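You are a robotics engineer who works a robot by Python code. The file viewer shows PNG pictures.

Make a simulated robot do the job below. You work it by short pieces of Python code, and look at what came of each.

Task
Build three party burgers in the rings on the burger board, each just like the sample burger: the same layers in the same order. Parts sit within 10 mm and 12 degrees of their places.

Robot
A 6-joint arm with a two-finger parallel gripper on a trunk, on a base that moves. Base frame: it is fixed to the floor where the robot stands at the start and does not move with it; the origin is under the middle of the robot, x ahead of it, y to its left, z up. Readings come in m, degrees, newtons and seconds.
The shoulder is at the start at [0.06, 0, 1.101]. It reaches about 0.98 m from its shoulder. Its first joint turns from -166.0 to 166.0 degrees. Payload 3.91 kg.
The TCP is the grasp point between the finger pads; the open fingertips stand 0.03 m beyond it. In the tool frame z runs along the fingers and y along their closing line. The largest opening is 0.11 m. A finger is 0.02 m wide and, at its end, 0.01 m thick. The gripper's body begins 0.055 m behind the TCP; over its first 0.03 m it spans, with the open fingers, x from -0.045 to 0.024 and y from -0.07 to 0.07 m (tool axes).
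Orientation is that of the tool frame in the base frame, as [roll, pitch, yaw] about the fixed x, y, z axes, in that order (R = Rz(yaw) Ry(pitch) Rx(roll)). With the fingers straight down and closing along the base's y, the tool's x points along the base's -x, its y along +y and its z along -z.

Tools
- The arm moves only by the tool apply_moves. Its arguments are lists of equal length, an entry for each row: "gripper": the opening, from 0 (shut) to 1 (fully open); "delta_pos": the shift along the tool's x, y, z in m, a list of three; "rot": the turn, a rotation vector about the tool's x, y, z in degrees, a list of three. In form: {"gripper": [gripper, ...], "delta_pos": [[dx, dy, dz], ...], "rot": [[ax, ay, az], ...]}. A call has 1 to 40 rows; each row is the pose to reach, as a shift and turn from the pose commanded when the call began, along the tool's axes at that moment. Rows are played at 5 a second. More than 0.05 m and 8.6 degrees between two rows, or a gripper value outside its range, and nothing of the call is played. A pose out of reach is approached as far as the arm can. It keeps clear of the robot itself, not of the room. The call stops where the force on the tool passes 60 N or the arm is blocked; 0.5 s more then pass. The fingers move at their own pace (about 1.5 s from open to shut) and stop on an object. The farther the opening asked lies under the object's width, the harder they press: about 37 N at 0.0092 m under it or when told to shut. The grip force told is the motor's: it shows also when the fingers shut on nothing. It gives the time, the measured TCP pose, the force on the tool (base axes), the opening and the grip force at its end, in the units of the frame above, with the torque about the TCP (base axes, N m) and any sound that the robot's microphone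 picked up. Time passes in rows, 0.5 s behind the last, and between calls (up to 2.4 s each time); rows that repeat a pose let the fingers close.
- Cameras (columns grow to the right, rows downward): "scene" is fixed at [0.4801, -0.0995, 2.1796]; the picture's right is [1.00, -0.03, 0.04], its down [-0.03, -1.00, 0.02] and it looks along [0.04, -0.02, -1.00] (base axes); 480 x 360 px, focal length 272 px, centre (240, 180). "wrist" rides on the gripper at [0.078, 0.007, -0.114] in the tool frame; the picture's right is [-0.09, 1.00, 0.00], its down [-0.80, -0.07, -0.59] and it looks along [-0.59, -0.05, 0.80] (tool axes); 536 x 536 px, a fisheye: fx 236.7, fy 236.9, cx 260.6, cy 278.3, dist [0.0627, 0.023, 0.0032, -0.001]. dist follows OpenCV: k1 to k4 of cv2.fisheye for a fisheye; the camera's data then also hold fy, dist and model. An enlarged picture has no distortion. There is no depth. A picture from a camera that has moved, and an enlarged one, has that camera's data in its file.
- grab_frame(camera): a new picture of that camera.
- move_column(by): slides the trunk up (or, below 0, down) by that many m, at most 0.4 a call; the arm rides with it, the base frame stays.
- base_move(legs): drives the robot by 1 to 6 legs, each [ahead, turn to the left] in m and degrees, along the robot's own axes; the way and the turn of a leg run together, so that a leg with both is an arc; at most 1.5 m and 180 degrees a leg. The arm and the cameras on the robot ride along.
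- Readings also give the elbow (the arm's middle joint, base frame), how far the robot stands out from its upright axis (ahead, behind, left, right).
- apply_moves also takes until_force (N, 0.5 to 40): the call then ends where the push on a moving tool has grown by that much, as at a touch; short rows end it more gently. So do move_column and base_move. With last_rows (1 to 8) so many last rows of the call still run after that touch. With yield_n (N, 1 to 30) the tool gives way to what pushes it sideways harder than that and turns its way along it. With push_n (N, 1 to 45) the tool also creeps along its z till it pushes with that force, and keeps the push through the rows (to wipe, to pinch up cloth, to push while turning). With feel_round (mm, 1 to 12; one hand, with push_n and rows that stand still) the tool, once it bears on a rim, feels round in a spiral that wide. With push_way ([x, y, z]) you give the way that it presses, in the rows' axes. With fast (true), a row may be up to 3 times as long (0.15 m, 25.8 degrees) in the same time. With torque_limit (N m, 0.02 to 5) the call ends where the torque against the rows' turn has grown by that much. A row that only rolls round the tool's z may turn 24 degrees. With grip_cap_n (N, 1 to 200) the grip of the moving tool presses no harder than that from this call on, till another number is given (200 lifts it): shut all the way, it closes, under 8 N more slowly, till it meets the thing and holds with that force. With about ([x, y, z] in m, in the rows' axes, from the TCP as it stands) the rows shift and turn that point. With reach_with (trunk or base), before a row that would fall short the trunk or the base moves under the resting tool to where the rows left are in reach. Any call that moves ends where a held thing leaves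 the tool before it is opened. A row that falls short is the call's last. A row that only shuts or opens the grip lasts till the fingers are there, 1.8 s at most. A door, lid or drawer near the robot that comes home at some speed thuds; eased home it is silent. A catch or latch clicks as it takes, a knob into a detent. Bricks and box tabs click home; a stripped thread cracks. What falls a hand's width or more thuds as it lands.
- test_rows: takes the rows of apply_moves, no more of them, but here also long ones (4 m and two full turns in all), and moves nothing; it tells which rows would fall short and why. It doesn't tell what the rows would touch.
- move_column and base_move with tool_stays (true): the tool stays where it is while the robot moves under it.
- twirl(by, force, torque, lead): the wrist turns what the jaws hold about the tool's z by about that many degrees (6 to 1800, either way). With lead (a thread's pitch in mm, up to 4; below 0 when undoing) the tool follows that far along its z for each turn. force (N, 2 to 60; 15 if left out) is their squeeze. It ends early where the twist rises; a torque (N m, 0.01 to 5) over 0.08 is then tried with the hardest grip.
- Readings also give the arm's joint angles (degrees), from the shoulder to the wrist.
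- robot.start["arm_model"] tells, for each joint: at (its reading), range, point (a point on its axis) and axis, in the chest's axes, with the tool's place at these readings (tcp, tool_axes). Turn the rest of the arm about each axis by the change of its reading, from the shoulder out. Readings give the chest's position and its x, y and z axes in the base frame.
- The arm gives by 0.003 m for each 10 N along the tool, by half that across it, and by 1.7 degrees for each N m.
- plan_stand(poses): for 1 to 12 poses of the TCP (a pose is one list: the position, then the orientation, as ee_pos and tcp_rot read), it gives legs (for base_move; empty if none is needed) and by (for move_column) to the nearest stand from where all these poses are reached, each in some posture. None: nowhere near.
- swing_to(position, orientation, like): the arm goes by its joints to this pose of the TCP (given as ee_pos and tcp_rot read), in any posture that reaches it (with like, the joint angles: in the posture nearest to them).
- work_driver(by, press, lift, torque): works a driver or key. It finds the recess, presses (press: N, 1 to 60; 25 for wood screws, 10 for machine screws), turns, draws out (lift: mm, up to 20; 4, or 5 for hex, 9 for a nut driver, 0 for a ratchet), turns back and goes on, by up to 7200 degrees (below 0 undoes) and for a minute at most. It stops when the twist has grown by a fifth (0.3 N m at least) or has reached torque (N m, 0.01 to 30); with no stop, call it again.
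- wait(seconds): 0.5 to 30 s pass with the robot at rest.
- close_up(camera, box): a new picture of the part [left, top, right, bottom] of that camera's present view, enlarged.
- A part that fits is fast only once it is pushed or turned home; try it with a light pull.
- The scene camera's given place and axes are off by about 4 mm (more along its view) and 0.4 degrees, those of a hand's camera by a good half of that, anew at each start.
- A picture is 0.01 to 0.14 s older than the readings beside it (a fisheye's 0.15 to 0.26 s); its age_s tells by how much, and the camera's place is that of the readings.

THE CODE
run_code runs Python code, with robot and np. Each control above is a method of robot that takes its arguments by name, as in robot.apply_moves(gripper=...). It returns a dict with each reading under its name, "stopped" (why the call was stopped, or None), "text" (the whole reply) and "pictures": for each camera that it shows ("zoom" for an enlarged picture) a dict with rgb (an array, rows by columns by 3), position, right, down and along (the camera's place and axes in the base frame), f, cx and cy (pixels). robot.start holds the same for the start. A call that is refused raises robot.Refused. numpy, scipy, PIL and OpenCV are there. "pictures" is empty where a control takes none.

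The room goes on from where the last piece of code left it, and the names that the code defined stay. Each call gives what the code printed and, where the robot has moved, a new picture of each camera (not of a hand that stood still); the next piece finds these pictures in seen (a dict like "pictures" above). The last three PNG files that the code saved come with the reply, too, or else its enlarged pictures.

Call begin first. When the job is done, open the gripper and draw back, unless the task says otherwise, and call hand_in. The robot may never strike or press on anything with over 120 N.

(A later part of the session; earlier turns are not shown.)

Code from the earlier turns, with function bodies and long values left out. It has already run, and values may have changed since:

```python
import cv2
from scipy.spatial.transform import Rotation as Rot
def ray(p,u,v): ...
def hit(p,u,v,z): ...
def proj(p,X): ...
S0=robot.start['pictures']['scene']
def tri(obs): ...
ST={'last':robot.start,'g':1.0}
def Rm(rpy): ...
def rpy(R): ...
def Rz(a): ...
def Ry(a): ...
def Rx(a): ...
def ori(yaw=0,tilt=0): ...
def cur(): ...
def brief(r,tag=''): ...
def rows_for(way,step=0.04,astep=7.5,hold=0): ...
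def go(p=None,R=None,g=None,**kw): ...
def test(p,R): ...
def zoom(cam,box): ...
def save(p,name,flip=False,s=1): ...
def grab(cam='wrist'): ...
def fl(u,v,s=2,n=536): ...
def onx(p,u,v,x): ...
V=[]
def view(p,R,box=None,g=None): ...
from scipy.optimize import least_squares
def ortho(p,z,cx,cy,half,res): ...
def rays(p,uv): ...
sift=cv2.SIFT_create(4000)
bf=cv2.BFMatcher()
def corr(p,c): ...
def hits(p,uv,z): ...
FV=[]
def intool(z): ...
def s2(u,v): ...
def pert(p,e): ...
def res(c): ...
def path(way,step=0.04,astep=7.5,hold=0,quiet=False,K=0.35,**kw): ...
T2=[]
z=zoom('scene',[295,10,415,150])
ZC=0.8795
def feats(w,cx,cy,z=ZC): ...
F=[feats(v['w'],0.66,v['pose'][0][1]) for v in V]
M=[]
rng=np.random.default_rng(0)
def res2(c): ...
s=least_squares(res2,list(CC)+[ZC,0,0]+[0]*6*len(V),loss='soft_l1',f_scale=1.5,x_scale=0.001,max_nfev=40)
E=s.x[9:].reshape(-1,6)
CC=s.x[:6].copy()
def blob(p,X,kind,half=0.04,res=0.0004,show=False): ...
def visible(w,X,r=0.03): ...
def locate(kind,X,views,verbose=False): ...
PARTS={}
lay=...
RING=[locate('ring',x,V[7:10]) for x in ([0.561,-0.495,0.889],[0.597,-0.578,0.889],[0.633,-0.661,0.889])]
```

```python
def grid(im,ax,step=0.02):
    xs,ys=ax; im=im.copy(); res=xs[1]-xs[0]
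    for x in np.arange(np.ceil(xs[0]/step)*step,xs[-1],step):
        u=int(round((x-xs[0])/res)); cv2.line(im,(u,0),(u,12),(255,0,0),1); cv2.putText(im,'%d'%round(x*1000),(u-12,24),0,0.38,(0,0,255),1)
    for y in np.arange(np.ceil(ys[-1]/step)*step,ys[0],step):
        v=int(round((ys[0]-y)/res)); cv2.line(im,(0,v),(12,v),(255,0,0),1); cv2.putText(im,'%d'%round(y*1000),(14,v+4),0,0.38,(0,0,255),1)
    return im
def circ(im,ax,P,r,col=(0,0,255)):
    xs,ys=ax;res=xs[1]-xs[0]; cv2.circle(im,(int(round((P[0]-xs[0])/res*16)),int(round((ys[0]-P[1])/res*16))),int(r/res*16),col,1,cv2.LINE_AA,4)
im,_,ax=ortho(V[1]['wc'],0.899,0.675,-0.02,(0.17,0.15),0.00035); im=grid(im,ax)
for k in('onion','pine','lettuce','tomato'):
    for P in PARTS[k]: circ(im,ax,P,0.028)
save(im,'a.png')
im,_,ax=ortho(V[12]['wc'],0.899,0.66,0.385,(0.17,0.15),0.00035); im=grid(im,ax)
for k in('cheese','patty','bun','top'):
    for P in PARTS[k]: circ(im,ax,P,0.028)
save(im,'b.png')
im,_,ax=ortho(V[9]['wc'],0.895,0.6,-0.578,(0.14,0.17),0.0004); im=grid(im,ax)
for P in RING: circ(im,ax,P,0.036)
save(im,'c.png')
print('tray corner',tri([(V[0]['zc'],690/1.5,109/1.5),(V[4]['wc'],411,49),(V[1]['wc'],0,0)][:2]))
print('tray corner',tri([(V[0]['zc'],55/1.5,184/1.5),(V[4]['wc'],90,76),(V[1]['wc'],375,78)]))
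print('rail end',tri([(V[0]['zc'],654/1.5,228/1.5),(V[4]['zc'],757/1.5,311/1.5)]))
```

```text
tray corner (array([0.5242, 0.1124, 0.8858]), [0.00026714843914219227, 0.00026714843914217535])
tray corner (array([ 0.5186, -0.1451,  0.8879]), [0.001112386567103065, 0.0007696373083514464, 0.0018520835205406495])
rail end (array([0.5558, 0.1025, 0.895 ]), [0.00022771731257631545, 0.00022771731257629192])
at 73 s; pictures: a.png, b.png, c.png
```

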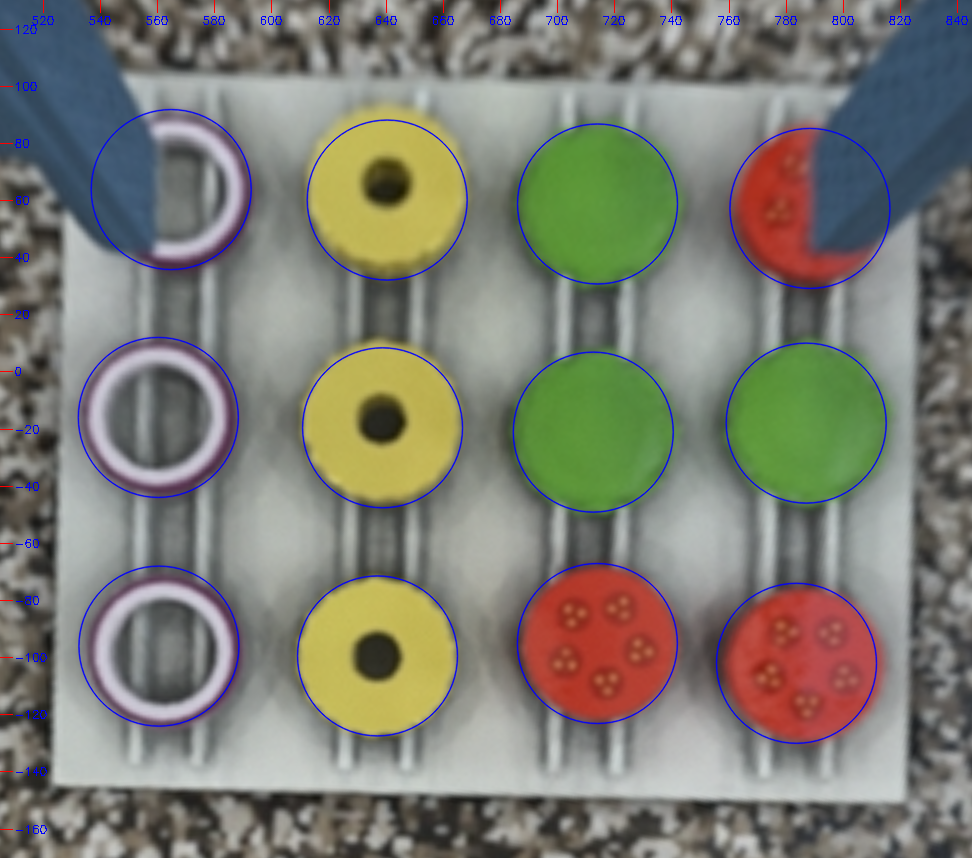

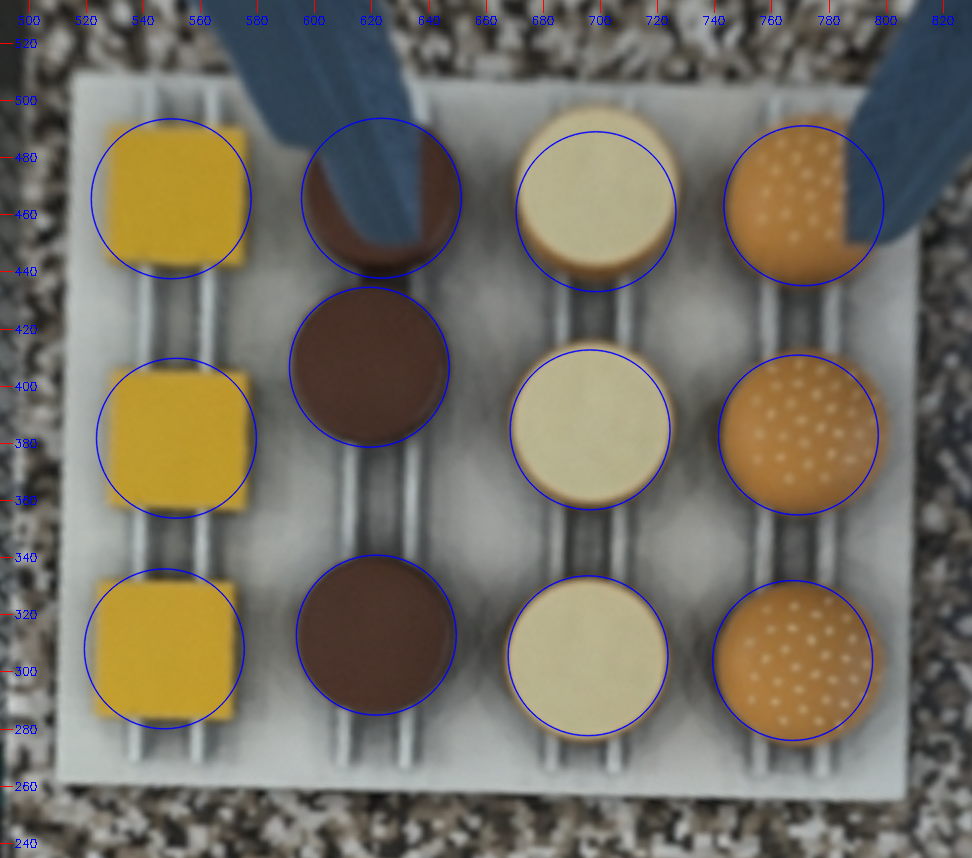

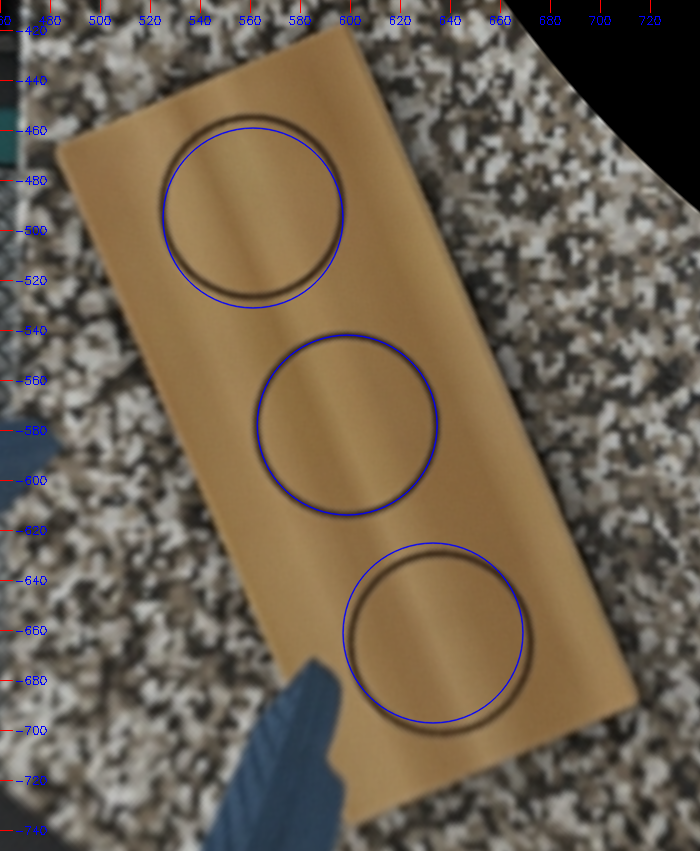

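```python
RING=[locate('ring',x,V[7:10]) for x in ([0.561,-0.4905,0.8955],[0.5987,-0.5778,0.8955],[0.6362,-0.665,0.8955])]
ZR=0.8955; ZB=0.8955; TIP=0.0295
DIM=dict(bun=(0.055,0.014),lettuce=(0.057,0.0043),tomato=(0.054,0.007),patty=(0.055,0.012),cheese=(0.048,0.0033),onion=(0.053,0.006),top=(0.056,0.026))
MID=dict(bun=0.009,lettuce=0.002,tomato=0.0035,patty=0.006,cheese=0.0016,onion=0.003,top=0.005)
GZ=dict(bun=0.002,lettuce=-0.0012,tomato=0.0,patty=0.0015,cheese=-0.0015,onion=-0.0003,top=0.0005)
def toolcam(z,pose=None):
    p,R=ST['cmd'] if pose is None else pose
    q=corr(intool(z),CC); q['position']=p+R@q['position']
    for k in('right','down','along'): q[k]=R@q[k]
    return q
def snap(box=[185,150,335,300]): return toolcam(zoom('wrist',box))
def overlay(c,P,r,col=(0,255,255),im=None):
    im=c['rgb'].copy() if im is None else im
    a=np.linspace(0,2*np.pi,60); uv=proj(c,np.array(P)+np.c_[r*np.cos(a),r*np.sin(a),0*a])
    for u in uv: cv2.circle(im,(int(round(u[0])),int(round(u[1]))),1,col,-1)
    return im
def look(kind,P,zb):
    c=snap(); b=blob(c,[P[0],P[1],zb+MID[kind]],kind,res=0.00025)
    if b is None: print('no blob'); return None,c
    print('  seen',kind,b['P'],'d',round(b['d']*1000,1),'solid',round(b['solid'],3),'rel mm',np.round((b['P']-ST['cmd'][0])[:2]*1000,1), np.round(b['rect'],4) if kind=='cheese' else '')
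    return b,c
P=PARTS['bun'][0]
go([0.68,0.32,1.05],ori(-30,0),g=0.064/0.11)
go([P[0],P[1],ZR+0.014+0.03+TIP],ori(-90,0),hold=3)
b,c=look('bun',P,ZR); save(overlay(c,[*b['P'][:2],ZR+0.014],0.0275),'a.png')
go([b['P'][0],b['P'][1],ZR+0.014+0.005+TIP],step=0.012,hold=3)
b,c=look('bun',P,ZR); save(overlay(c,[*b['P'][:2],ZR+0.014],0.0275),'b.png')
```

```text
ring [ 0.5611 -0.4909  0.896 ] 3 err [0.1 0.1 0.1] d [73.7 73.9 74.1]
ring [ 0.5987 -0.5778  0.8957] 3 err [0. 0. 0.] d [73.8 74.  74.3]
few ring [ 0.6362 -0.665   0.8955] 1
t 74.4 pos [0.6782, 0.3201, 1.0499] err mm [-1.8  0.1 -0.1] rot [-180.0, -0.3, 150.1] F [0.6, 0.1, 0.5] w 0.0636 gf 0.0 stop None []
t 76.8 pos [0.6952, 0.3074, 0.9706] err mm [-0.5  1.7  1.6] rot [-179.8, 0.0, 90.0] F [0.09, -0.1, -0.39] w 0.0636 gf 0.0 stop None []
  seen bun [0.6947 0.3023 0.9045] d 58.7 solid 0.995 rel mm [-0.8 -4. ] 
t 78.1 pos [0.6946, 0.3021, 0.9442] err mm [-0.1 -0.2  0.2] rot [-179.8, 0.1, 90.3] F [-0.03, -0.03, 0.19] w 0.0636 gf 0.1 stop None []
  seen bun [0.6948 0.3024 0.9045] d 59.2 solid 0.993 rel mm [0.1 0.2]
at 78 s; pictures: scene, wrist, a.png, b.png
```

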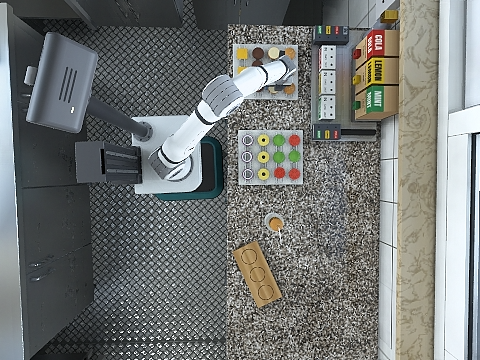

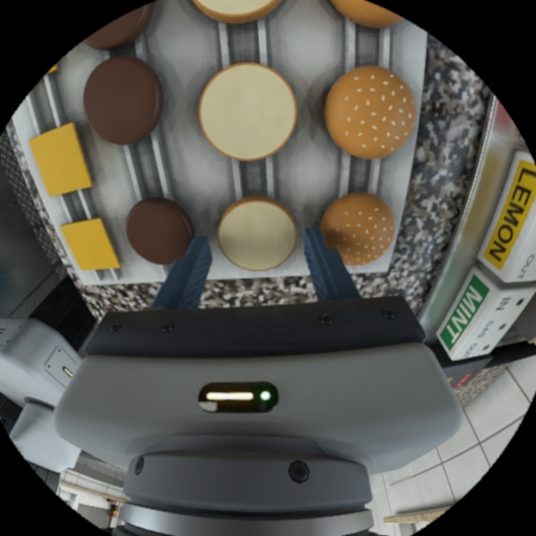

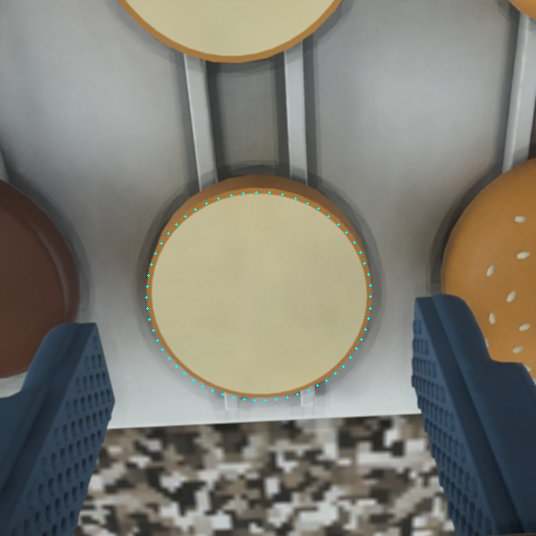

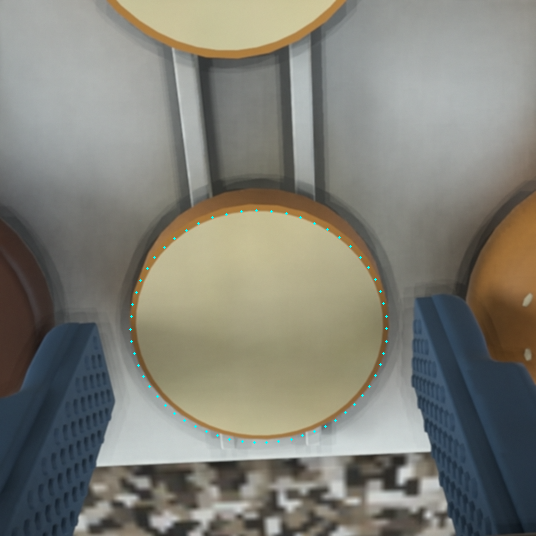

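```python
P=b['P']+[0,0.0008,0]
r=go([P[0],P[1],ZR+GZ['bun']+TIP],step=0.004,hold=2,until_force=3.0)
if not r['stopped']:
    r=go(g=0.0,hold=4,grip_cap_n=8); print(r['text'])
    save(snap(),'a.png')
    r=go(ST['cmd'][0]+[0,0,0.035],step=0.008,hold=2)
    c=snap(); save(c,'b.png')
```

```text
t 79.7 pos [0.6944, 0.3036, 0.9268] err mm [-0.4  0.4 -0.2] rot [-179.8, 0.1, 90.3] F [-0.19, 0.3, -0.07] w 0.0636 gf 0.1 stop None []
t 81.9 pos [0.6945, 0.3039, 0.9269] err mm [-0.1  0.6 -0. ] rot [-179.7, 0.0, 90.1] F [-0.44, -0.07, 1.15] w 0.0544 gf 6.6 stop None []
clock: 81.9
ee_pos: [0.6945, 0.3039, 0.9269]
tcp_rot: [-179.7, 0.0, 90.1]
force: [-0.1, 0.5, 2.2]
mean force: [-0.44, -0.07, 1.15]
wrist_torque: [0.02, 0.02, 0.01]
gripper_width: 0.0544
grip_force: 6.6
joint angles: [-35.4, 42.0, 0.0, 94.1, 0.2, 44.2, 126.4]
elbow: [0.4675, 0.1319, 1.372]
joints allow a turn about the tool's z of: [40.0, -300.0]
trunk travel left (down, up): [-0.526, 0.084]
robot x, y, heading: [0.1719, -0.0455, 1.6]
stands out: [0.592, 0.26, 0.439, 0.263]
chest position: [0.1723, -0.0442, 1.1014]
chest axes: [[0.9997, 0.0236, 0.0], [-0.0236, 0.9997, 0.0], [0.0, 0.0, 1.0]]
t 83.4 pos [0.6937, 0.3038, 0.9616] err mm [-0.9  0.3 -0.3] rot [-179.7, 0.0, 90.1] F [-0.34, -0.23, 0.24] w 0.0544 gf 6.5 stop None []
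at 83 s; pictures: scene, wrist, a.png, b.png
```

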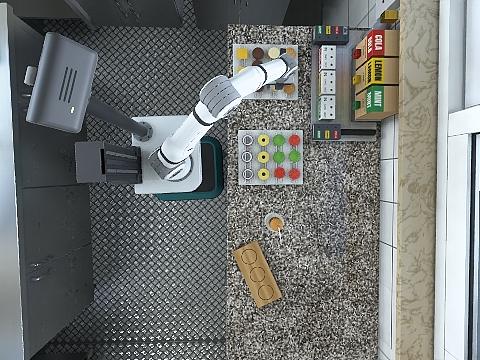

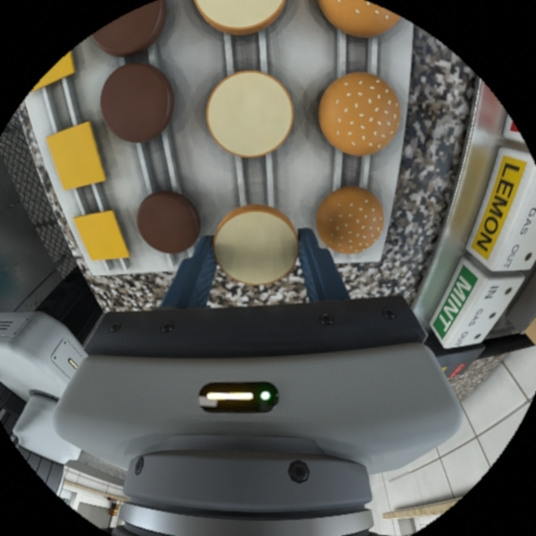

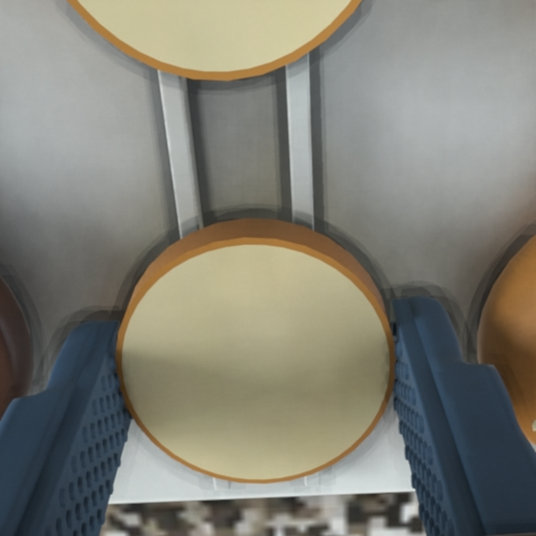

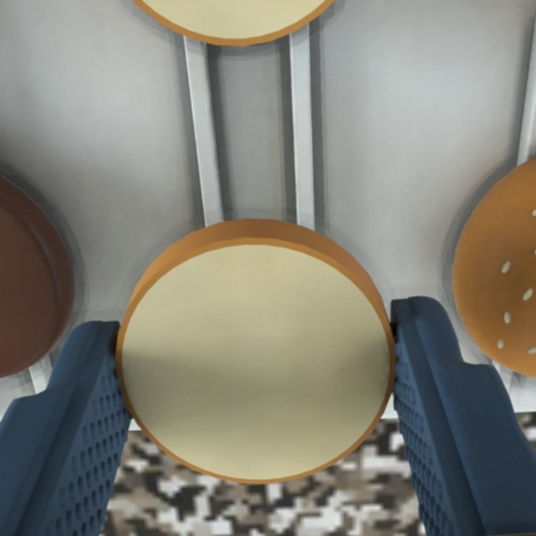

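```python
ZT=1.06
def to_board(i,z,yaw=-66.5):
    p=ST['cmd'][0]; g=ST['g']; Q=RING[i]
    way=[([p[0],p[1],max(p[2],1.01)],None,g)]
    if p[1]>0.1: way.append(([0.60,0.05,ZT],ori(-80,0),g))
    way+=[([0.54,-0.22,ZT],ori(yaw,0),g),([0.535,-0.42,ZT],None,g),([Q[0],Q[1],max(1.04,z)],None,g)]
    r=path(way,step=0.042,hold=1)
    if r['stopped']: raise RuntimeError('stopped')
    return go([Q[0],Q[1],z],step=0.025,hold=3)
def held(kind):
    c=snap(); p,R=ST['cmd']
    b=blob(c,p+[0,0,-TIP-GZ[kind]+MID[kind]],kind,res=0.00025)
    o=R.T@(b['P']-p); print('  held offset (tool) mm',np.round(o[:2]*1000,1),'d',round(b['d']*1000,1),np.round(b['rect'],4) if kind=='cheese' else ''); return o,c,b
o,c,b=held('bun')
RING[2]=np.array([0.6363,-0.6648,0.8955])
r=to_board(2,ZB+GZ['bun']+TIP+0.015); print(r['text'])
c=snap([170,140,350,320]); save(overlay(c,RING[2],0.036),'a.png')
```

```text
held offset (tool) mm [-2.8 -0.8] d 62.0 
t 89.8 pos [0.6343, -0.6668, 1.04] err mm [-2. -2.  0.] rot [-180.0, -0.2, 113.5] F [-0.4, 0.4, -0.8] w 0.0544 gf 6.2 stop None []
t 91.3 pos [0.636, -0.6655, 0.9432] err mm [-0.3 -0.7  1.2] rot [-180.0, -0.2, 113.5] F [0.03, -0.15, -0.55] w 0.0544 gf 6.9 stop None []
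clock: 91.3
ee_pos: [0.636, -0.6655, 0.9432]
tcp_rot: [-180.0, -0.2, 113.5]
force: [-0.2, -0.2, -0.5]
mean force: [0.03, -0.15, -0.55]
wrist_torque: [-0.01, 0.0, -0.02]
gripper_width: 0.0544
grip_force: 6.9
joint angles: [58.4, 65.6, 0.0, 43.2, 0.1, 71.3, 9.5]
elbow: [0.438, -0.3628, 1.2315]
joints allow a turn about the tool's z of: [160.0, -180.0]
trunk travel left (down, up): [-0.526, 0.084]
robot x, y, heading: [0.1719, -0.0455, 1.6]
stands out: [0.511, 0.26, 0.263, 0.686]
chest position: [0.1725, -0.0444, 1.1014]
chest axes: [[0.9997, 0.0236, -0.0002], [-0.0236, 0.9997, 0.0002], [0.0002, -0.0001, 1.0]]
at 91 s; pictures: scene, wrist, a.png
```

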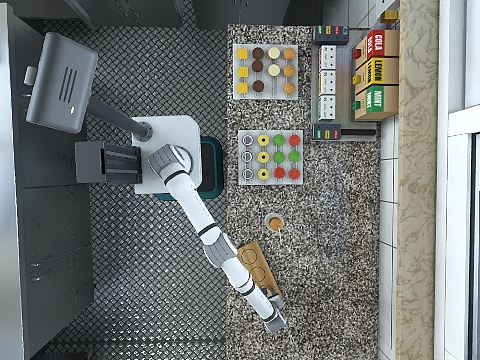

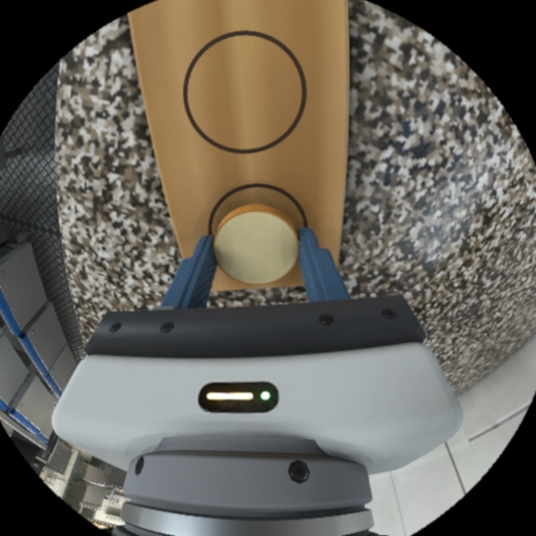

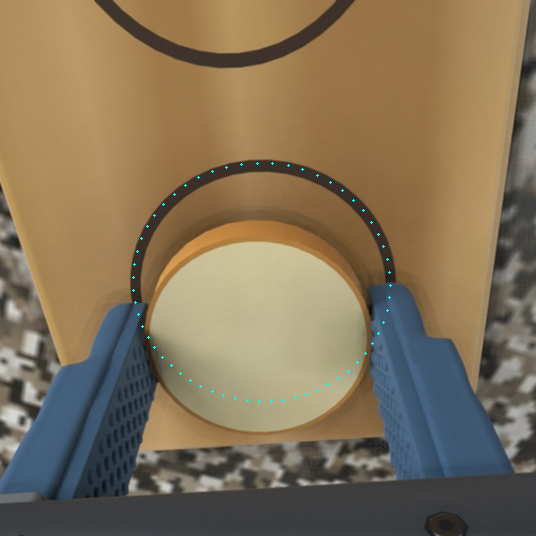

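```python
p,R=ST['cmd']
c=snap(); save(overlay(c,p+[0,0,-TIP-GZ['bun']+0.014],0.0275),'a.png')
r=go([RING[2][0],RING[2][1],ZB+GZ['bun']+TIP+0.004],step=0.006,hold=1)
r=go(ST['cmd'][0]-[0,0,0.009],step=0.001,until_force=2.0)
print('expected',ZB+GZ['bun']+TIP, ST['cmd'][0])
r=robot.wait(seconds=0.5); print(r['mean force'])
r=go(g=0.066/0.11,hold=3)
r=go(ST['cmd'][0]+[0,0,0.035],step=0.008,hold=3)
c=snap([170,130,350,310]); save(overlay(c,RING[2]+[0,0,0.014],0.0275,im=overlay(c,RING[2],0.036)),'b.png')
```

```text
t 92.2 pos [0.636, -0.6641, 0.9306] err mm [-0.3  0.7 -0.4] rot [-180.0, -0.2, 113.5] F [0.0, 0.2, 0.2] w 0.0544 gf 6.6 stop None []
t 93.9 pos [0.6359, -0.6649, 0.9271] err mm [-0.3 -0.3  5.2] rot [-180.0, -0.2, 113.5] F [0.2, -0.3, -0.2] w 0.0544 gf 6.7 stop stopped in row 6: the force on the tool changed by []
expected 0.9269999999999999 [ 0.6362 -0.6646  0.9271]
[0.27, 0.15, 0.44]
t 95.5 pos [0.636, -0.665, 0.9268] err mm [-0.2 -0.4 -0.3] rot [-180.0, -0.2, 113.5] F [-0.1, 0.26, 0.28] w 0.0663 gf 0.0 stop None []
t 97.2 pos [0.6351, -0.6646, 0.9633] err mm [-1.   0.1  1.3] rot [-180.0, -0.2, 113.5] F [-0.09, -0.14, -0.18] w 0.0663 gf 0.2 stop None []
at 97 s; pictures: scene, wrist, a.png, b.png
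```

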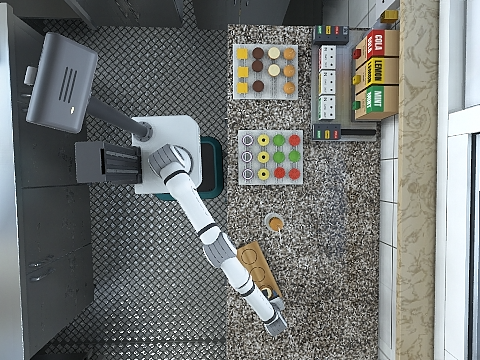

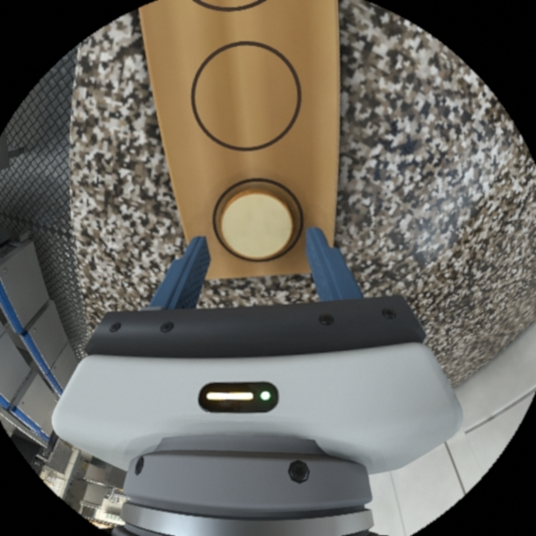

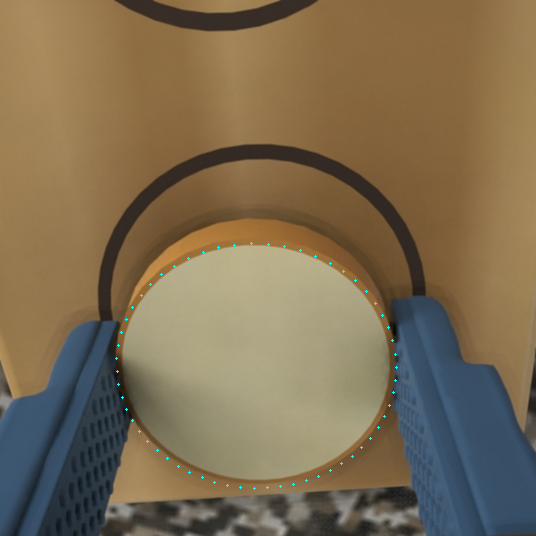

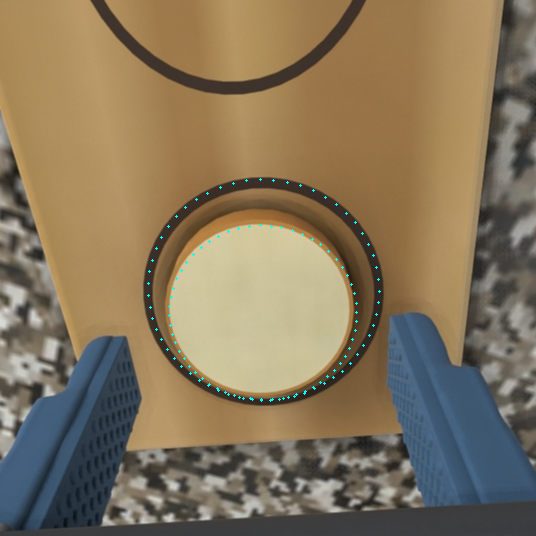

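```python
BIAS=dict(bun=0.0008,lettuce=0,tomato=0,patty=0,cheese=0,onion=0,top=0)
H=[0.014*(i==2) for i in range(3)]
def to_tray(P,z,g,yaw=-90):
    p=ST['cmd'][0]; way=[]
    if p[1]<-0.3:
        way=[([p[0],p[1],max(p[2],1.05)],None,ST['g']),([0.535,-0.42,ZT],None,g),([0.54,-0.22,ZT],None,g)]
        if P[1]>0.1: way.append(([0.60,0.05,ZT],ori(-80,0),g))
    way.append(([P[0],P[1],1.01],ori(yaw,0),g))
    r=path(way,step=0.045,hold=1,quiet=True)
    if r['stopped']: raise RuntimeError('stopped')
    return go([P[0],P[1],z],step=0.02,hold=3,quiet=True)
def align(kind,P,yaw=-90,extra=0.009):
    d,h=DIM[kind]; g=(d+extra)/0.11
    to_tray(P,ZR+h+0.025+TIP,g,yaw)
    b,c=look(kind,P,ZR); assert b and np.linalg.norm(b['P'][:2]-P[:2])<0.008
    Q=b['P']+BIAS[kind]*ST['cmd'][1][:,0]
    go([Q[0],Q[1],ZR+max(h,0.008)+0.005+TIP],step=0.012,hold=3,quiet=True)
    b,c=look(kind,Q,ZR); assert b and np.linalg.norm(b['P'][:2]-Q[:2])<0.004
    ST['c1']=c
    return b['P']+BIAS[kind]*ST['cmd'][1][:,0]
def grip(kind,Q):
    d,h=DIM[kind]
    for k in range(3):
        r=go([Q[0],Q[1],ZR+GZ[kind]+TIP],step=0.004,hold=2,until_force=3.0)
        if not r['stopped']: break
        raise RuntimeError('touch on the way down')
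    r=go(g=0.0,hold=4,grip_cap_n=8)
    assert abs(r['gripper_width']-d)<0.005, 'width'
    o,c0,b=held(kind)
    r=go(ST['cmd'][0]+[0,0,0.03],step=0.008,hold=1)
    assert not r['stopped'] and abs(r['gripper_width']-d)<0.005, 'lost'
    c=snap(); ST['im_held']=np.hstack([c0['rgb'],c['rgb']]); ST['w']=r['gripper_width']
    return o
def place(kind,i,o=(0,0),yaw=-66.5,back=0.0,opening=None):
    d,h=DIM[kind]; z=ZB+H[i]+GZ[kind]+TIP
    r=to_board(i,z+0.018,yaw)
    assert abs(r['gripper_width']-ST['w'])<0.002,'lost on the way'
    Q=RING[i]-ST['cmd'][1]@np.array([o[0],0,0])
    go([Q[0],Q[1],z+0.005],step=0.006,hold=2,quiet=True)
    ST['c2']=snap()
    for k in range(3):
        r=go([ST['cmd'][0][0],ST['cmd'][0][1],z-0.004],step=0.001,until_force=2.0,quiet=True)
        print('  touch',bool(r['stopped']),'at mm',round((ST['cmd'][0][2]-z)*1000,1),r['force'])
        if not r['stopped'] or ST['cmd'][0][2]-z<0.0028: break
        raise RuntimeError('early touch')
    if back: go(ST['cmd'][0]+[0,0,back],hold=1,quiet=True,K=0)
    go(g=(opening or ST['w']+0.011)/0.11,hold=3,quiet=True)
    go(ST['cmd'][0]+[0,0,0.035],step=0.008,hold=3,quiet=True)
    H[i]+=h
    c=snap([170,130,350,310]); ST['c3']=c
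    if kind not in('bun','top'):
        b=blob(c,RING[i]+[0,0,H[i]-h+MID[kind]],kind,res=0.00025)
        if b: print('  placed off mm',np.round((b['P']-RING[i])[:2]*1000,1),'d',round(b['d']*1000,1),np.round(b['rect'],4) if kind=='cheese' else '')
    return overlay(c,RING[i]+[0,0,H[i]-(0.02 if kind=='top' else 0)],d/2,im=overlay(c,RING[i],0.036))
Q=align('bun',np.array([0.6957,0.383,0.9]))
o=grip('bun',Q); save(ST['im_held'],'a.png')
save(place('bun',1),'b.png')
```

```text
seen bun [0.6941 0.3834 0.9045] d 60.0 solid 0.983 rel mm [-2.2  0.3] 
  seen bun [0.6942 0.3824 0.9045] d 60.9 solid 0.983 rel mm [ 0.1 -1.8] 
t 107.4 pos [0.696, 0.3834, 0.9245] err mm [ 1.8  0.2 -2.5] rot [180.0, -0.1, 89.9] F [0.17, -0.01, 0.1] w 0.0643 gf 0.0 stop None []
t 109.6 pos [0.6965, 0.3826, 0.9249] err mm [ 1.7 -0.6 -1.2] rot [180.0, -0.1, 89.9] F [0.05, -0.22, 0.33] w 0.0544 gf 8.6 stop None []
  held offset (tool) mm [ 0.2 -1.1] d 61.0 
t 110.8 pos [0.695, 0.3849, 0.9558] err mm [-0.4  1.9  0.1] rot [180.0, -0.1, 89.9] F [0.3, 0.1, -0.1] w 0.0544 gf 8.9 stop None []
NOTE far: [-0.0081 -0.0036  0.0023] clock: 117.0
ee_pos: [0.5906, -0.5814, 1.0423]
tcp_rot: [179.9, 0.4, 113.5]
force: [0.2, -0.2, 0.1]
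wrist_torque: [0.04, -0.01, 0.02]
gripper_width: 0.0544
grip_force: 8.3
joint angles: [57.6, 42.1, 0.0, 73.3, 0.0, 64.3, 10.3]
elbow: [0.3976, -0.2876, 1.3743]
joints allow a turn about the tool's z of: [160.0, -180.0]
trunk travel left (down, up): [-0.526, 0.084]
robot x, y, heading: [0.1719, -0.0455, 1.6]
stands out: [0.468, 0.26, 0.263, 0.601]
chest position: [0.1721, -0.0439, 1.1014]
chest axes: [[0.9997, 0.0236, 0.0001], [-0.0236, 0.9997, -0.0004], [-0.0002, 0.0004, 1.0]]
t 117.0 pos [0.5906, -0.5814, 1.0423] err mm [-8.1 -3.6  2.3] rot [179.9, 0.4, 113.5] F [0.2, -0.2, 0.1] w 0.0544 gf 8.3 stop None []
t 118.4 pos [0.6036, -0.5738, 0.9441] err mm [ 4.9  4.  -0.9] rot [179.9, 0.4, 113.5] F [-0.15, -0.37, -0.3] w 0.0544 gf 8.8 stop None []
  touch True at mm -1.8 [0.4, -0.2, 1.6]
at 125 s; pictures: scene, wrist, a.png, b.png
```

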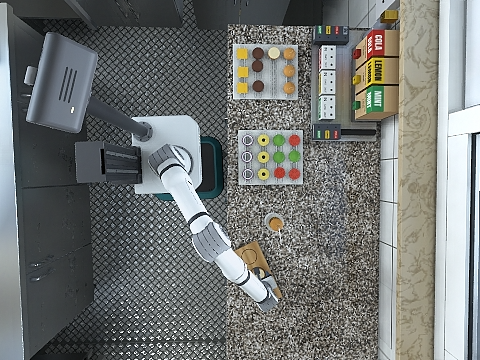

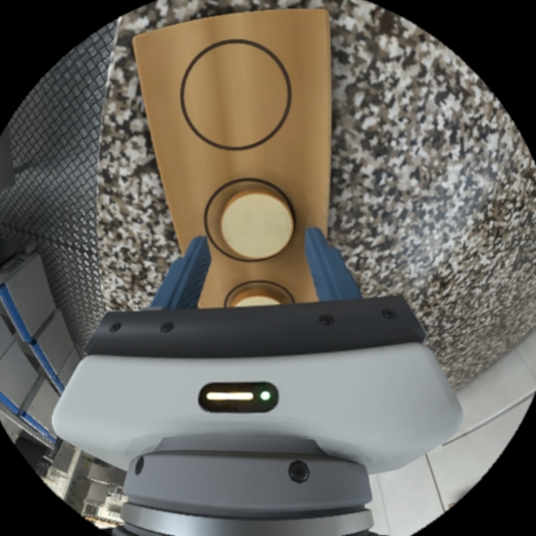

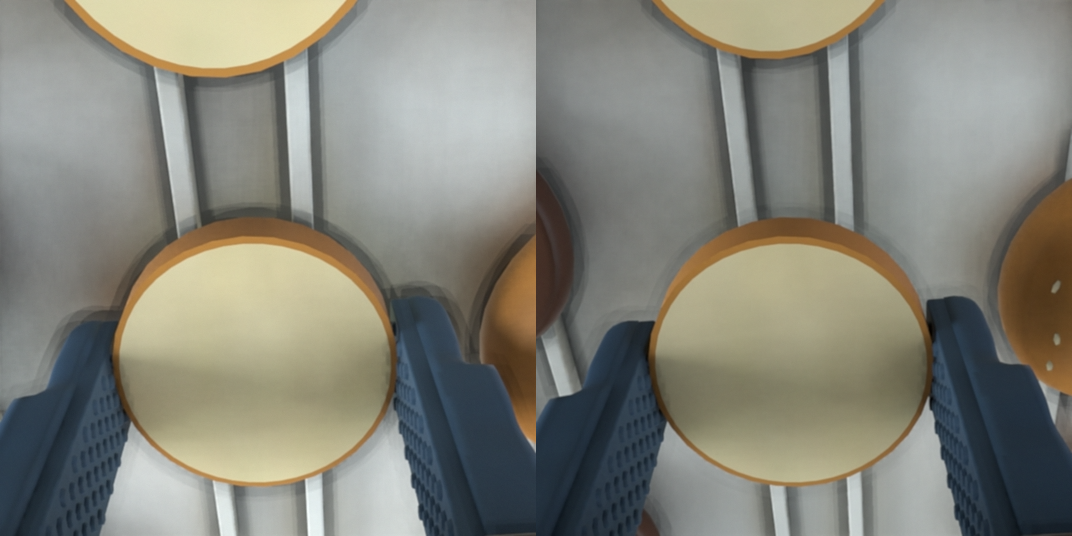

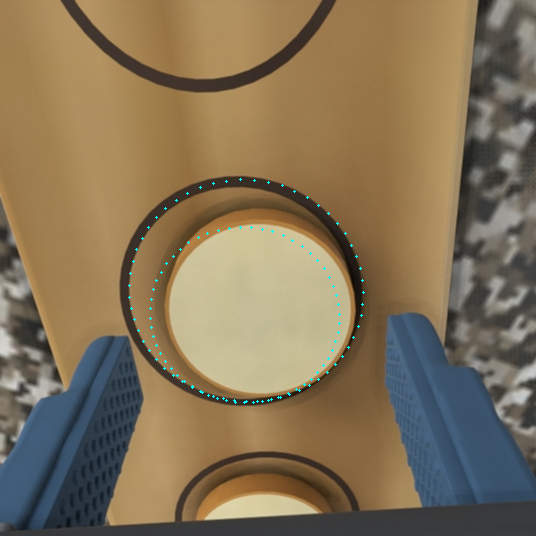

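```python
def path(way,step=0.04,astep=7.5,hold=0,quiet=False,K=0.35,**kw):
    start=ST['cmd']
    rows,end=rows_for(way,step,astep,hold)
    r=robot.apply_moves(**rows,**kw); ST['last']=r; ST['g']=rows['gripper'][-1]
    p,R=cur(); e=p-end[0]
    if r['stopped']:
        d=end[0]-start[0]
        if len(way)==1 and np.linalg.norm(d)>1e-6 and 'as was asked' in r['stopped']:
            d/=np.linalg.norm(d); q=start[0]+d*((p-start[0])@d); ST['cmd']=(q,end[1])
        else:
            ST['cmd']=(p,R); print('NOTE:',r['text']); raise RuntimeError('stopped')
    elif np.linalg.norm(e)>0.02:
        print('NOTE far:',e,r['text']); ST['cmd']=(p,R); raise RuntimeError('far')
    else:
        k=K if (hold>=2 and step<=0.025) else 0
        rv=Rot.from_matrix(R@end[1].T).as_rotvec()
        ST['cmd']=(end[0]+k*e,Rot.from_rotvec(rv*k*0.6).as_matrix()@end[1])
    snd=[l for l in r['text'].split('\n') if any(s in l for s in('sound','heard','thud','microphone'))]
    if snd: print('SOUND',snd)
    if not quiet: print('t',r['clock'],'pos',r['ee_pos'],'err mm',np.round(e*1000,1),'rot',r['tcp_rot'],'F',r.get('mean force',r['force']),'w',r['gripper_width'],'gf',r['grip_force'],'stop',r['stopped'] and r['stopped'][:50])
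    return r
from scipy.ndimage import map_coordinates, gaussian_filter1d
def ring_fit(c,i,span=65):
    C=RING[i].copy(); C[2]=ZB; a0=np.arctan2(*(c['position']-C)[1::-1]); g=c['rgb'].astype(float)
    pts=[]; rr=np.arange(0.027,0.046,0.0002)
    for a in a0+np.radians(np.arange(-span,span+1,4)):
        P=C+np.c_[rr*np.cos(a),rr*np.sin(a),0*rr]; uv=proj(c,P)
        if uv.min()<0 or uv.max()>535: continue
        Rr=map_coordinates(g[...,0],uv[:,::-1].T,order=1); Bb=map_coordinates(g[...,2],uv[:,::-1].T,order=1)
        f=gaussian_filter1d(Rr,4); sc=np.minimum(np.roll(Rr,11),np.roll(Rr,-11))-f; sc[:11]=0; sc[-11:]=0
        k=np.argmax(gaussian_filter1d(sc,2))
        if sc[k]>30 and Rr[k]>=Bb[k]-3: pts.append(P[k,:2])
    if len(pts)<10: print('  ring: few points',len(pts)); return None
    pts=np.array(pts)
    s=least_squares(lambda x:(np.linalg.norm(pts-x,axis=1)-0.0361)*1000,C[:2],loss='cauchy',f_scale=0.3,x_scale=0.001)
    print('  ring seen off mm',np.round((s.x-C[:2])*1000,1),'n',len(pts),'res',np.round(np.median(abs(s.fun)),2))
    return np.r_[s.x,ZB]
def pale(c,X):
    im,uv,(xs,ys)=ortho(c,X[2],X[0],X[1],0.045,0.00025)
    h=cv2.cvtColor(cv2.GaussianBlur(im,(0,0),1),cv2.COLOR_RGB2HSV).astype(int)
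    m=((h[...,0]>20)&(h[...,0]<40)&(h[...,1]<105)&(h[...,1]>25)).astype(np.uint8)
    cs,_=cv2.findContours(m,cv2.RETR_EXTERNAL,cv2.CHAIN_APPROX_NONE); k=max(cs,key=cv2.contourArea); mo=cv2.moments(cv2.convexHull(k))
    return np.array([xs[0]+mo['m10']/mo['m00']*0.00025,ys[0]-mo['m01']/mo['m00']*0.00025,X[2]]),2*np.sqrt(mo['m00']/np.pi)*0.00025
c=snap([170,130,350,310]); C=ring_fit(c,1); Pb,d=pale(c,RING[1]+[0,0,0.014]); print(Pb,d,(Pb-C)*1000)
go([Pb[0],Pb[1],ZB+0.019+TIP],step=0.01,hold=2)
r=go([Pb[0],Pb[1],ZB+GZ['bun']+TIP+0.001],step=0.004,hold=2,until_force=3.0)
assert not r['stopped']
go(g=0,hold=4,grip_cap_n=8)
go(ST['cmd'][0]+[0,0,0.005],step=0.004,hold=2)
c=snap([170,130,350,310]); C=ring_fit(c,1); p=ST['cmd'][0]; Pb,d=pale(c,[p[0],p[1],ZB+0.019]); print((Pb-p)*1000,d)
go([C[0],C[1],p[2]],step=0.004,hold=2)
r=go(ST['cmd'][0]-[0,0,0.009],step=0.001,until_force=2.0)
go(g=0.066/0.11,hold=3)
go(ST['cmd'][0]+[0,0,0.035],step=0.008,hold=3)
c=snap([170,130,350,310]); C=ring_fit(c,1); Pb,d=pale(c,RING[1]+[0,0,0.014]); print((Pb-C)*1000); save(c,'a.png')
```

```text
ring seen off mm [-1.6 -1.3] n 33 res 0.08
[ 0.6022 -0.5744  0.9097] 0.0517584369050936 [ 5.0442  4.6854 14.2278]
t 125.6 pos [0.6055, -0.5738, 0.9432] err mm [ 3.3  0.6 -0.8] rot [179.9, 0.4, 113.5] F [-0.3, 0.15, -0.38] w 0.0651 gf 0.0 stop None
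t 127.0 pos [0.6039, -0.5753, 0.9285] err mm [ 1.7 -0.9  0.5] rot [179.9, 0.4, 113.5] F [-0.12, 0.1, -0.18] w 0.0651 gf 0.1 stop None
t 129.2 pos [0.6043, -0.5749, 0.9285] err mm [ 1.5 -0.2  0.3] rot [179.9, 0.4, 113.5] F [-0.01, 0.08, 0.05] w 0.054 gf 7.4 stop None
t 130.1 pos [0.603, -0.5753, 0.9345] err mm [ 0.2 -0.6  1.3] rot [179.9, 0.4, 113.5] F [-0.11, -0.09, -0.15] w 0.054 gf 7.4 stop None
  ring seen off mm [-0.4 -0.9] n 28 res 0.06
[ -0.191    0.4973 -19.1387] 0.05174690453336669
t 131.0 pos [0.5983, -0.5784, 0.9347] err mm [0.  0.3 1.1] rot [179.9, 0.4, 113.5] F [-0.22, 0.14, -0.36] w 0.054 gf 7.4 stop None
t 133.1 pos [0.598, -0.578, 0.9297] err mm [-0.3  0.6  4.7] rot [179.9, 0.4, 113.5] F [0.1, -0.2, 0.9] w 0.054 gf 7.6 stop stopped in row 8: the force on the tool changed by
t 134.5 pos [0.5982, -0.578, 0.9295] err mm [-0.1  0.6 -0.2] rot [179.9, 0.4, 113.5] F [0.14, -0.04, 0.44] w 0.0663 gf 0.1 stop None
t 136.2 pos [0.5984, -0.5787, 0.9648] err mm [ 0.1 -0.1  0.1] rot [179.9, 0.4, 113.5] F [0.16, -0.2, 0.69] w 0.0663 gf 0.0 stop None
  ring seen off mm [ 1.1 -0.5] n 33 res 0.06
[-1.1855  0.7182 14.2278]
at 136 s; pictures: scene, wrist, a.png
```

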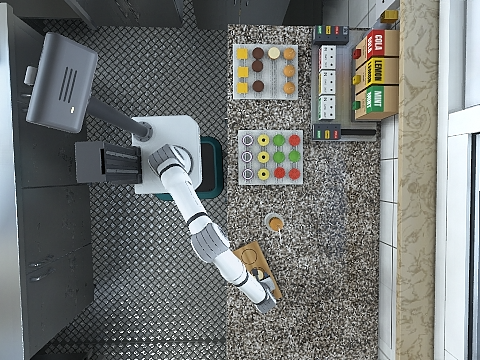

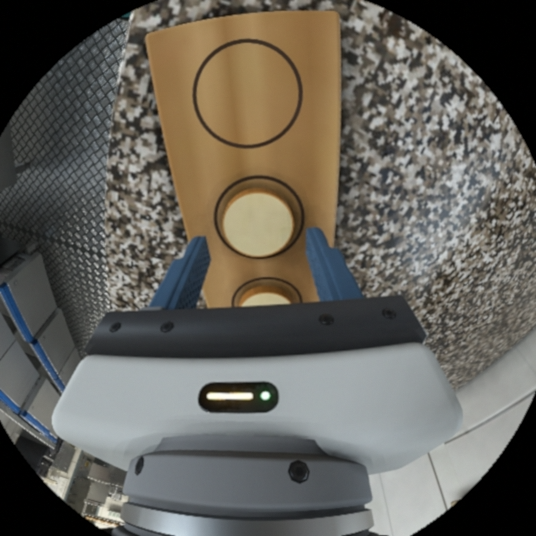

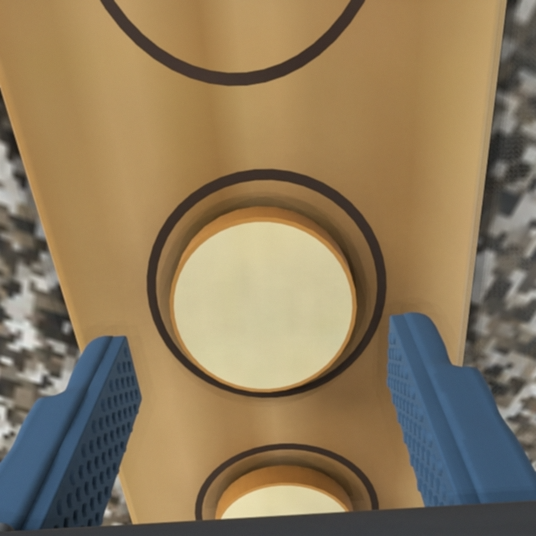

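```python
BOX=[170,130,350,310]
def place(kind,i,o=(0,0),yaw=-66.5,back=0.0,opening=None):
    d,h=DIM[kind]; z=ZB+H[i]+GZ[kind]+TIP
    r=to_board(i,z+0.018,yaw)
    assert abs(r['gripper_width']-ST['w'])<0.002,'lost on the way'
    off=ST['cmd'][1]@np.array([o[0],0,0]); Q=RING[i]-off
    go([Q[0],Q[1],z+0.007],step=0.006,hold=3,quiet=True)
    for k in range(3):
        ST['c2']=snap(BOX); C=ring_fit(ST['c2'],i)
        if C is None or np.linalg.norm(C-RING[i])>0.007: raise RuntimeError('ring')
        Q=C-off; e=np.linalg.norm((Q-ST['cmd'][0])[:2])
        if e<0.0008: break
        go([Q[0],Q[1],z+0.006],step=0.004,hold=2,quiet=True,K=0)
        if e<0.0025: break
    return setdown(kind,i,back,opening)
def setdown(kind,i,back=0.0,opening=None,tol=0.0035):
    d,h=DIM[kind]; z=ZB+H[i]+GZ[kind]+TIP
    r=go([ST['cmd'][0][0],ST['cmd'][0][1],z-0.004],step=0.001,until_force=2.0,quiet=True)
    print('  touch',bool(r['stopped']),'at mm',round((ST['cmd'][0][2]-z)*1000,1),r['force'])
    if r['stopped'] and ST['cmd'][0][2]-z>tol: raise RuntimeError('early touch')
    if back: go(ST['cmd'][0]+[0,0,back],hold=1,quiet=True,K=0)
    go(g=(opening or ST['w']+0.011)/0.11,hold=3,quiet=True)
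    go(ST['cmd'][0]+[0,0,0.035],step=0.008,hold=3,quiet=True)
    H[i]+=h
    c=snap(BOX); ST['c3']=c; C=ring_fit(c,i)
    if C is None: C=RING[i]
    if kind=='bun': print('  placed off mm',np.round((pale(c,C+[0,0,0.014])[0]-C)[:2]*1000,1))
    elif kind!='top':
        b=blob(c,C+[0,0,H[i]-h+MID[kind]],kind,res=0.00025)
        if b: print('  placed off mm',np.round((b['P']-C)[:2]*1000,1),'d',round(b['d']*1000,1),np.round(b['rect'],4) if kind=='cheese' else '')
    return overlay(c,C+[0,0,H[i]-(0.02 if kind=='top' else 0)],d/2,im=overlay(c,C,0.036))
Q=align('bun',np.array([0.6975,0.4605,0.9]))
o=grip('bun',Q); save(ST['im_held'],'a.png')
save(place('bun',0),'b.png'); print(H)
```

```text
seen bun [0.697  0.4633 0.9045] d 58.2 solid 0.986 rel mm [-0.4  2.7] 
  seen bun [0.696  0.4627 0.9045] d 59.6 solid 0.985 rel mm [-1.3 -2.1] 
t 146.7 pos [0.6958, 0.4627, 0.9254] err mm [-0.2 -0.8 -1.6] rot [-179.9, -0.2, 89.7] F [-0.53, 0.01, -0.44] w 0.0645 gf 0.1 stop None
t 148.7 pos [0.6953, 0.464, 0.9273] err mm [-0.6  0.8  0.9] rot [-179.9, -0.2, 89.7] F [-0.21, 0.11, 0.44] w 0.0541 gf 6.2 stop None
  held offset (tool) mm [-0.8 -0.7] d 60.4 
t 149.9 pos [0.6976, 0.4636, 0.9574] err mm [1.7 0.4 1. ] rot [-180.0, -0.2, 89.7] F [-0.1, -0.2, -0.4] w 0.0541 gf 6.7 stop None
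t 155.9 pos [0.5649, -0.4927, 1.0378] err mm [ 3.8 -1.8 -2.2] rot [179.9, 0.0, 113.8] F [-0.8, -0.2, 0.5] w 0.0541 gf 6.1 stop None
t 157.3 pos [0.5652, -0.4913, 0.9439] err mm [ 4.1 -0.4 -1.1] rot [179.9, 0.1, 113.8] F [-0.12, -0.06, -0.79] w 0.0541 gf 6.6 stop None
  ring seen off mm [-1.4  0.3] n 33 res 0.05
  touch True at mm -0.8 [-0.2, -0.1, -0.1]
  ring seen off mm [-0.2 -0.7] n 33 res 0.03
  placed off mm [-1.5  2.1]
[0.014, 0.014, 0.014]
at 164 s; pictures: scene, wrist, a.png, b.png
```

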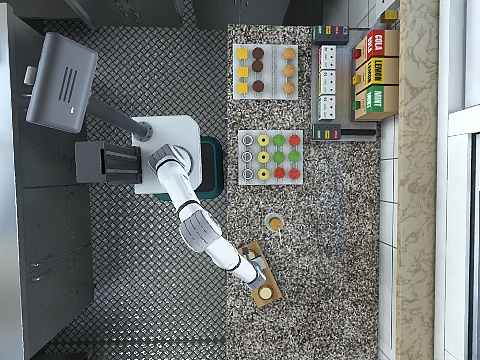

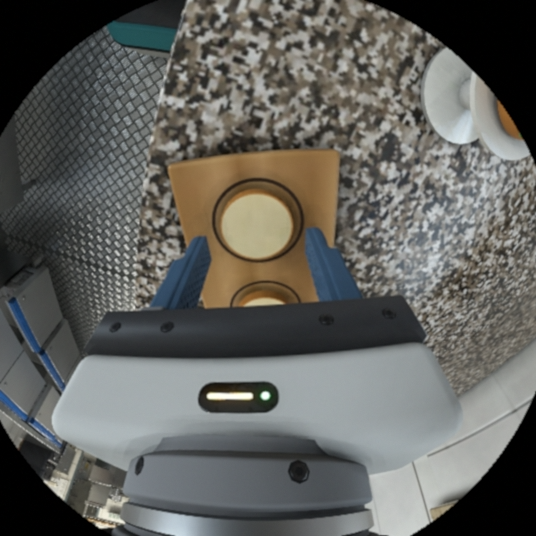

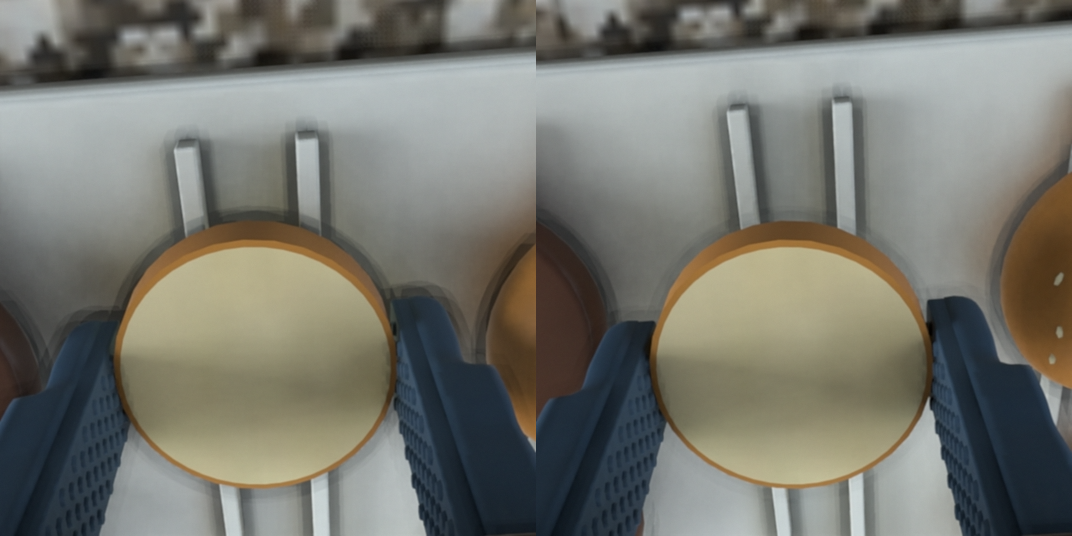

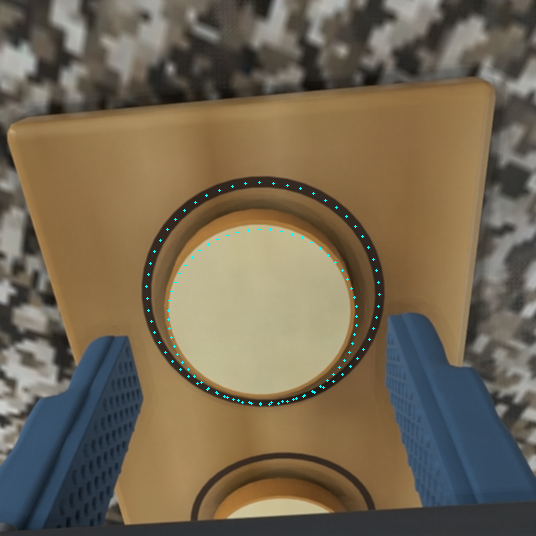

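```python
ct=corr(intool(FV[2][0]),CC)
for u,v in [(400,510),(439,499),(595,490),(619,492),(450,415),(585,405),(358,722),(647,725)]:
    print((u,v),onx(ct,*s2(u,v),0.0095)*1000)
# pineapple hole centre on top face
print(tri([(V[0]['zc'],387/1.5,498/1.5),(V[4]['zc'],397/1.5,609/1.5),(V[1]['wc'],279,187)]))
im=[]
for v in (V[0],V[1],V[3]):
    a,_,ax=ortho(v['wc'],0.907,0.6387,-0.0196,0.04,0.0002); circ(a,ax,[0.6387,-0.0196],0.027); circ(a,ax,[0.6387,-0.0196],0.008); im.append(a)
save(np.hstack(im),'a.png')
```

```text
(400, 510) [  9.5    -13.4821  -0.4697]
(439, 499) [ 9.5    -8.823   1.5095]
(595, 490) [ 9.5    10.4804  0.937 ]
(619, 492) [ 9.5    13.3662  0.0392]
(450, 415) [ 9.5    -9.1686 24.7901]
(585, 405) [ 9.5     9.9339 24.6538]
(358, 722) [  9.5    -13.1678 -38.7442]
(647, 725) [  9.5     13.6374 -41.5289]
(array([ 0.6389, -0.019 ,  0.9092]), [0.0003605907902648048, 0.00016634996184939228, 0.00046951055193235173])
at 164 s; pictures: a.png
```

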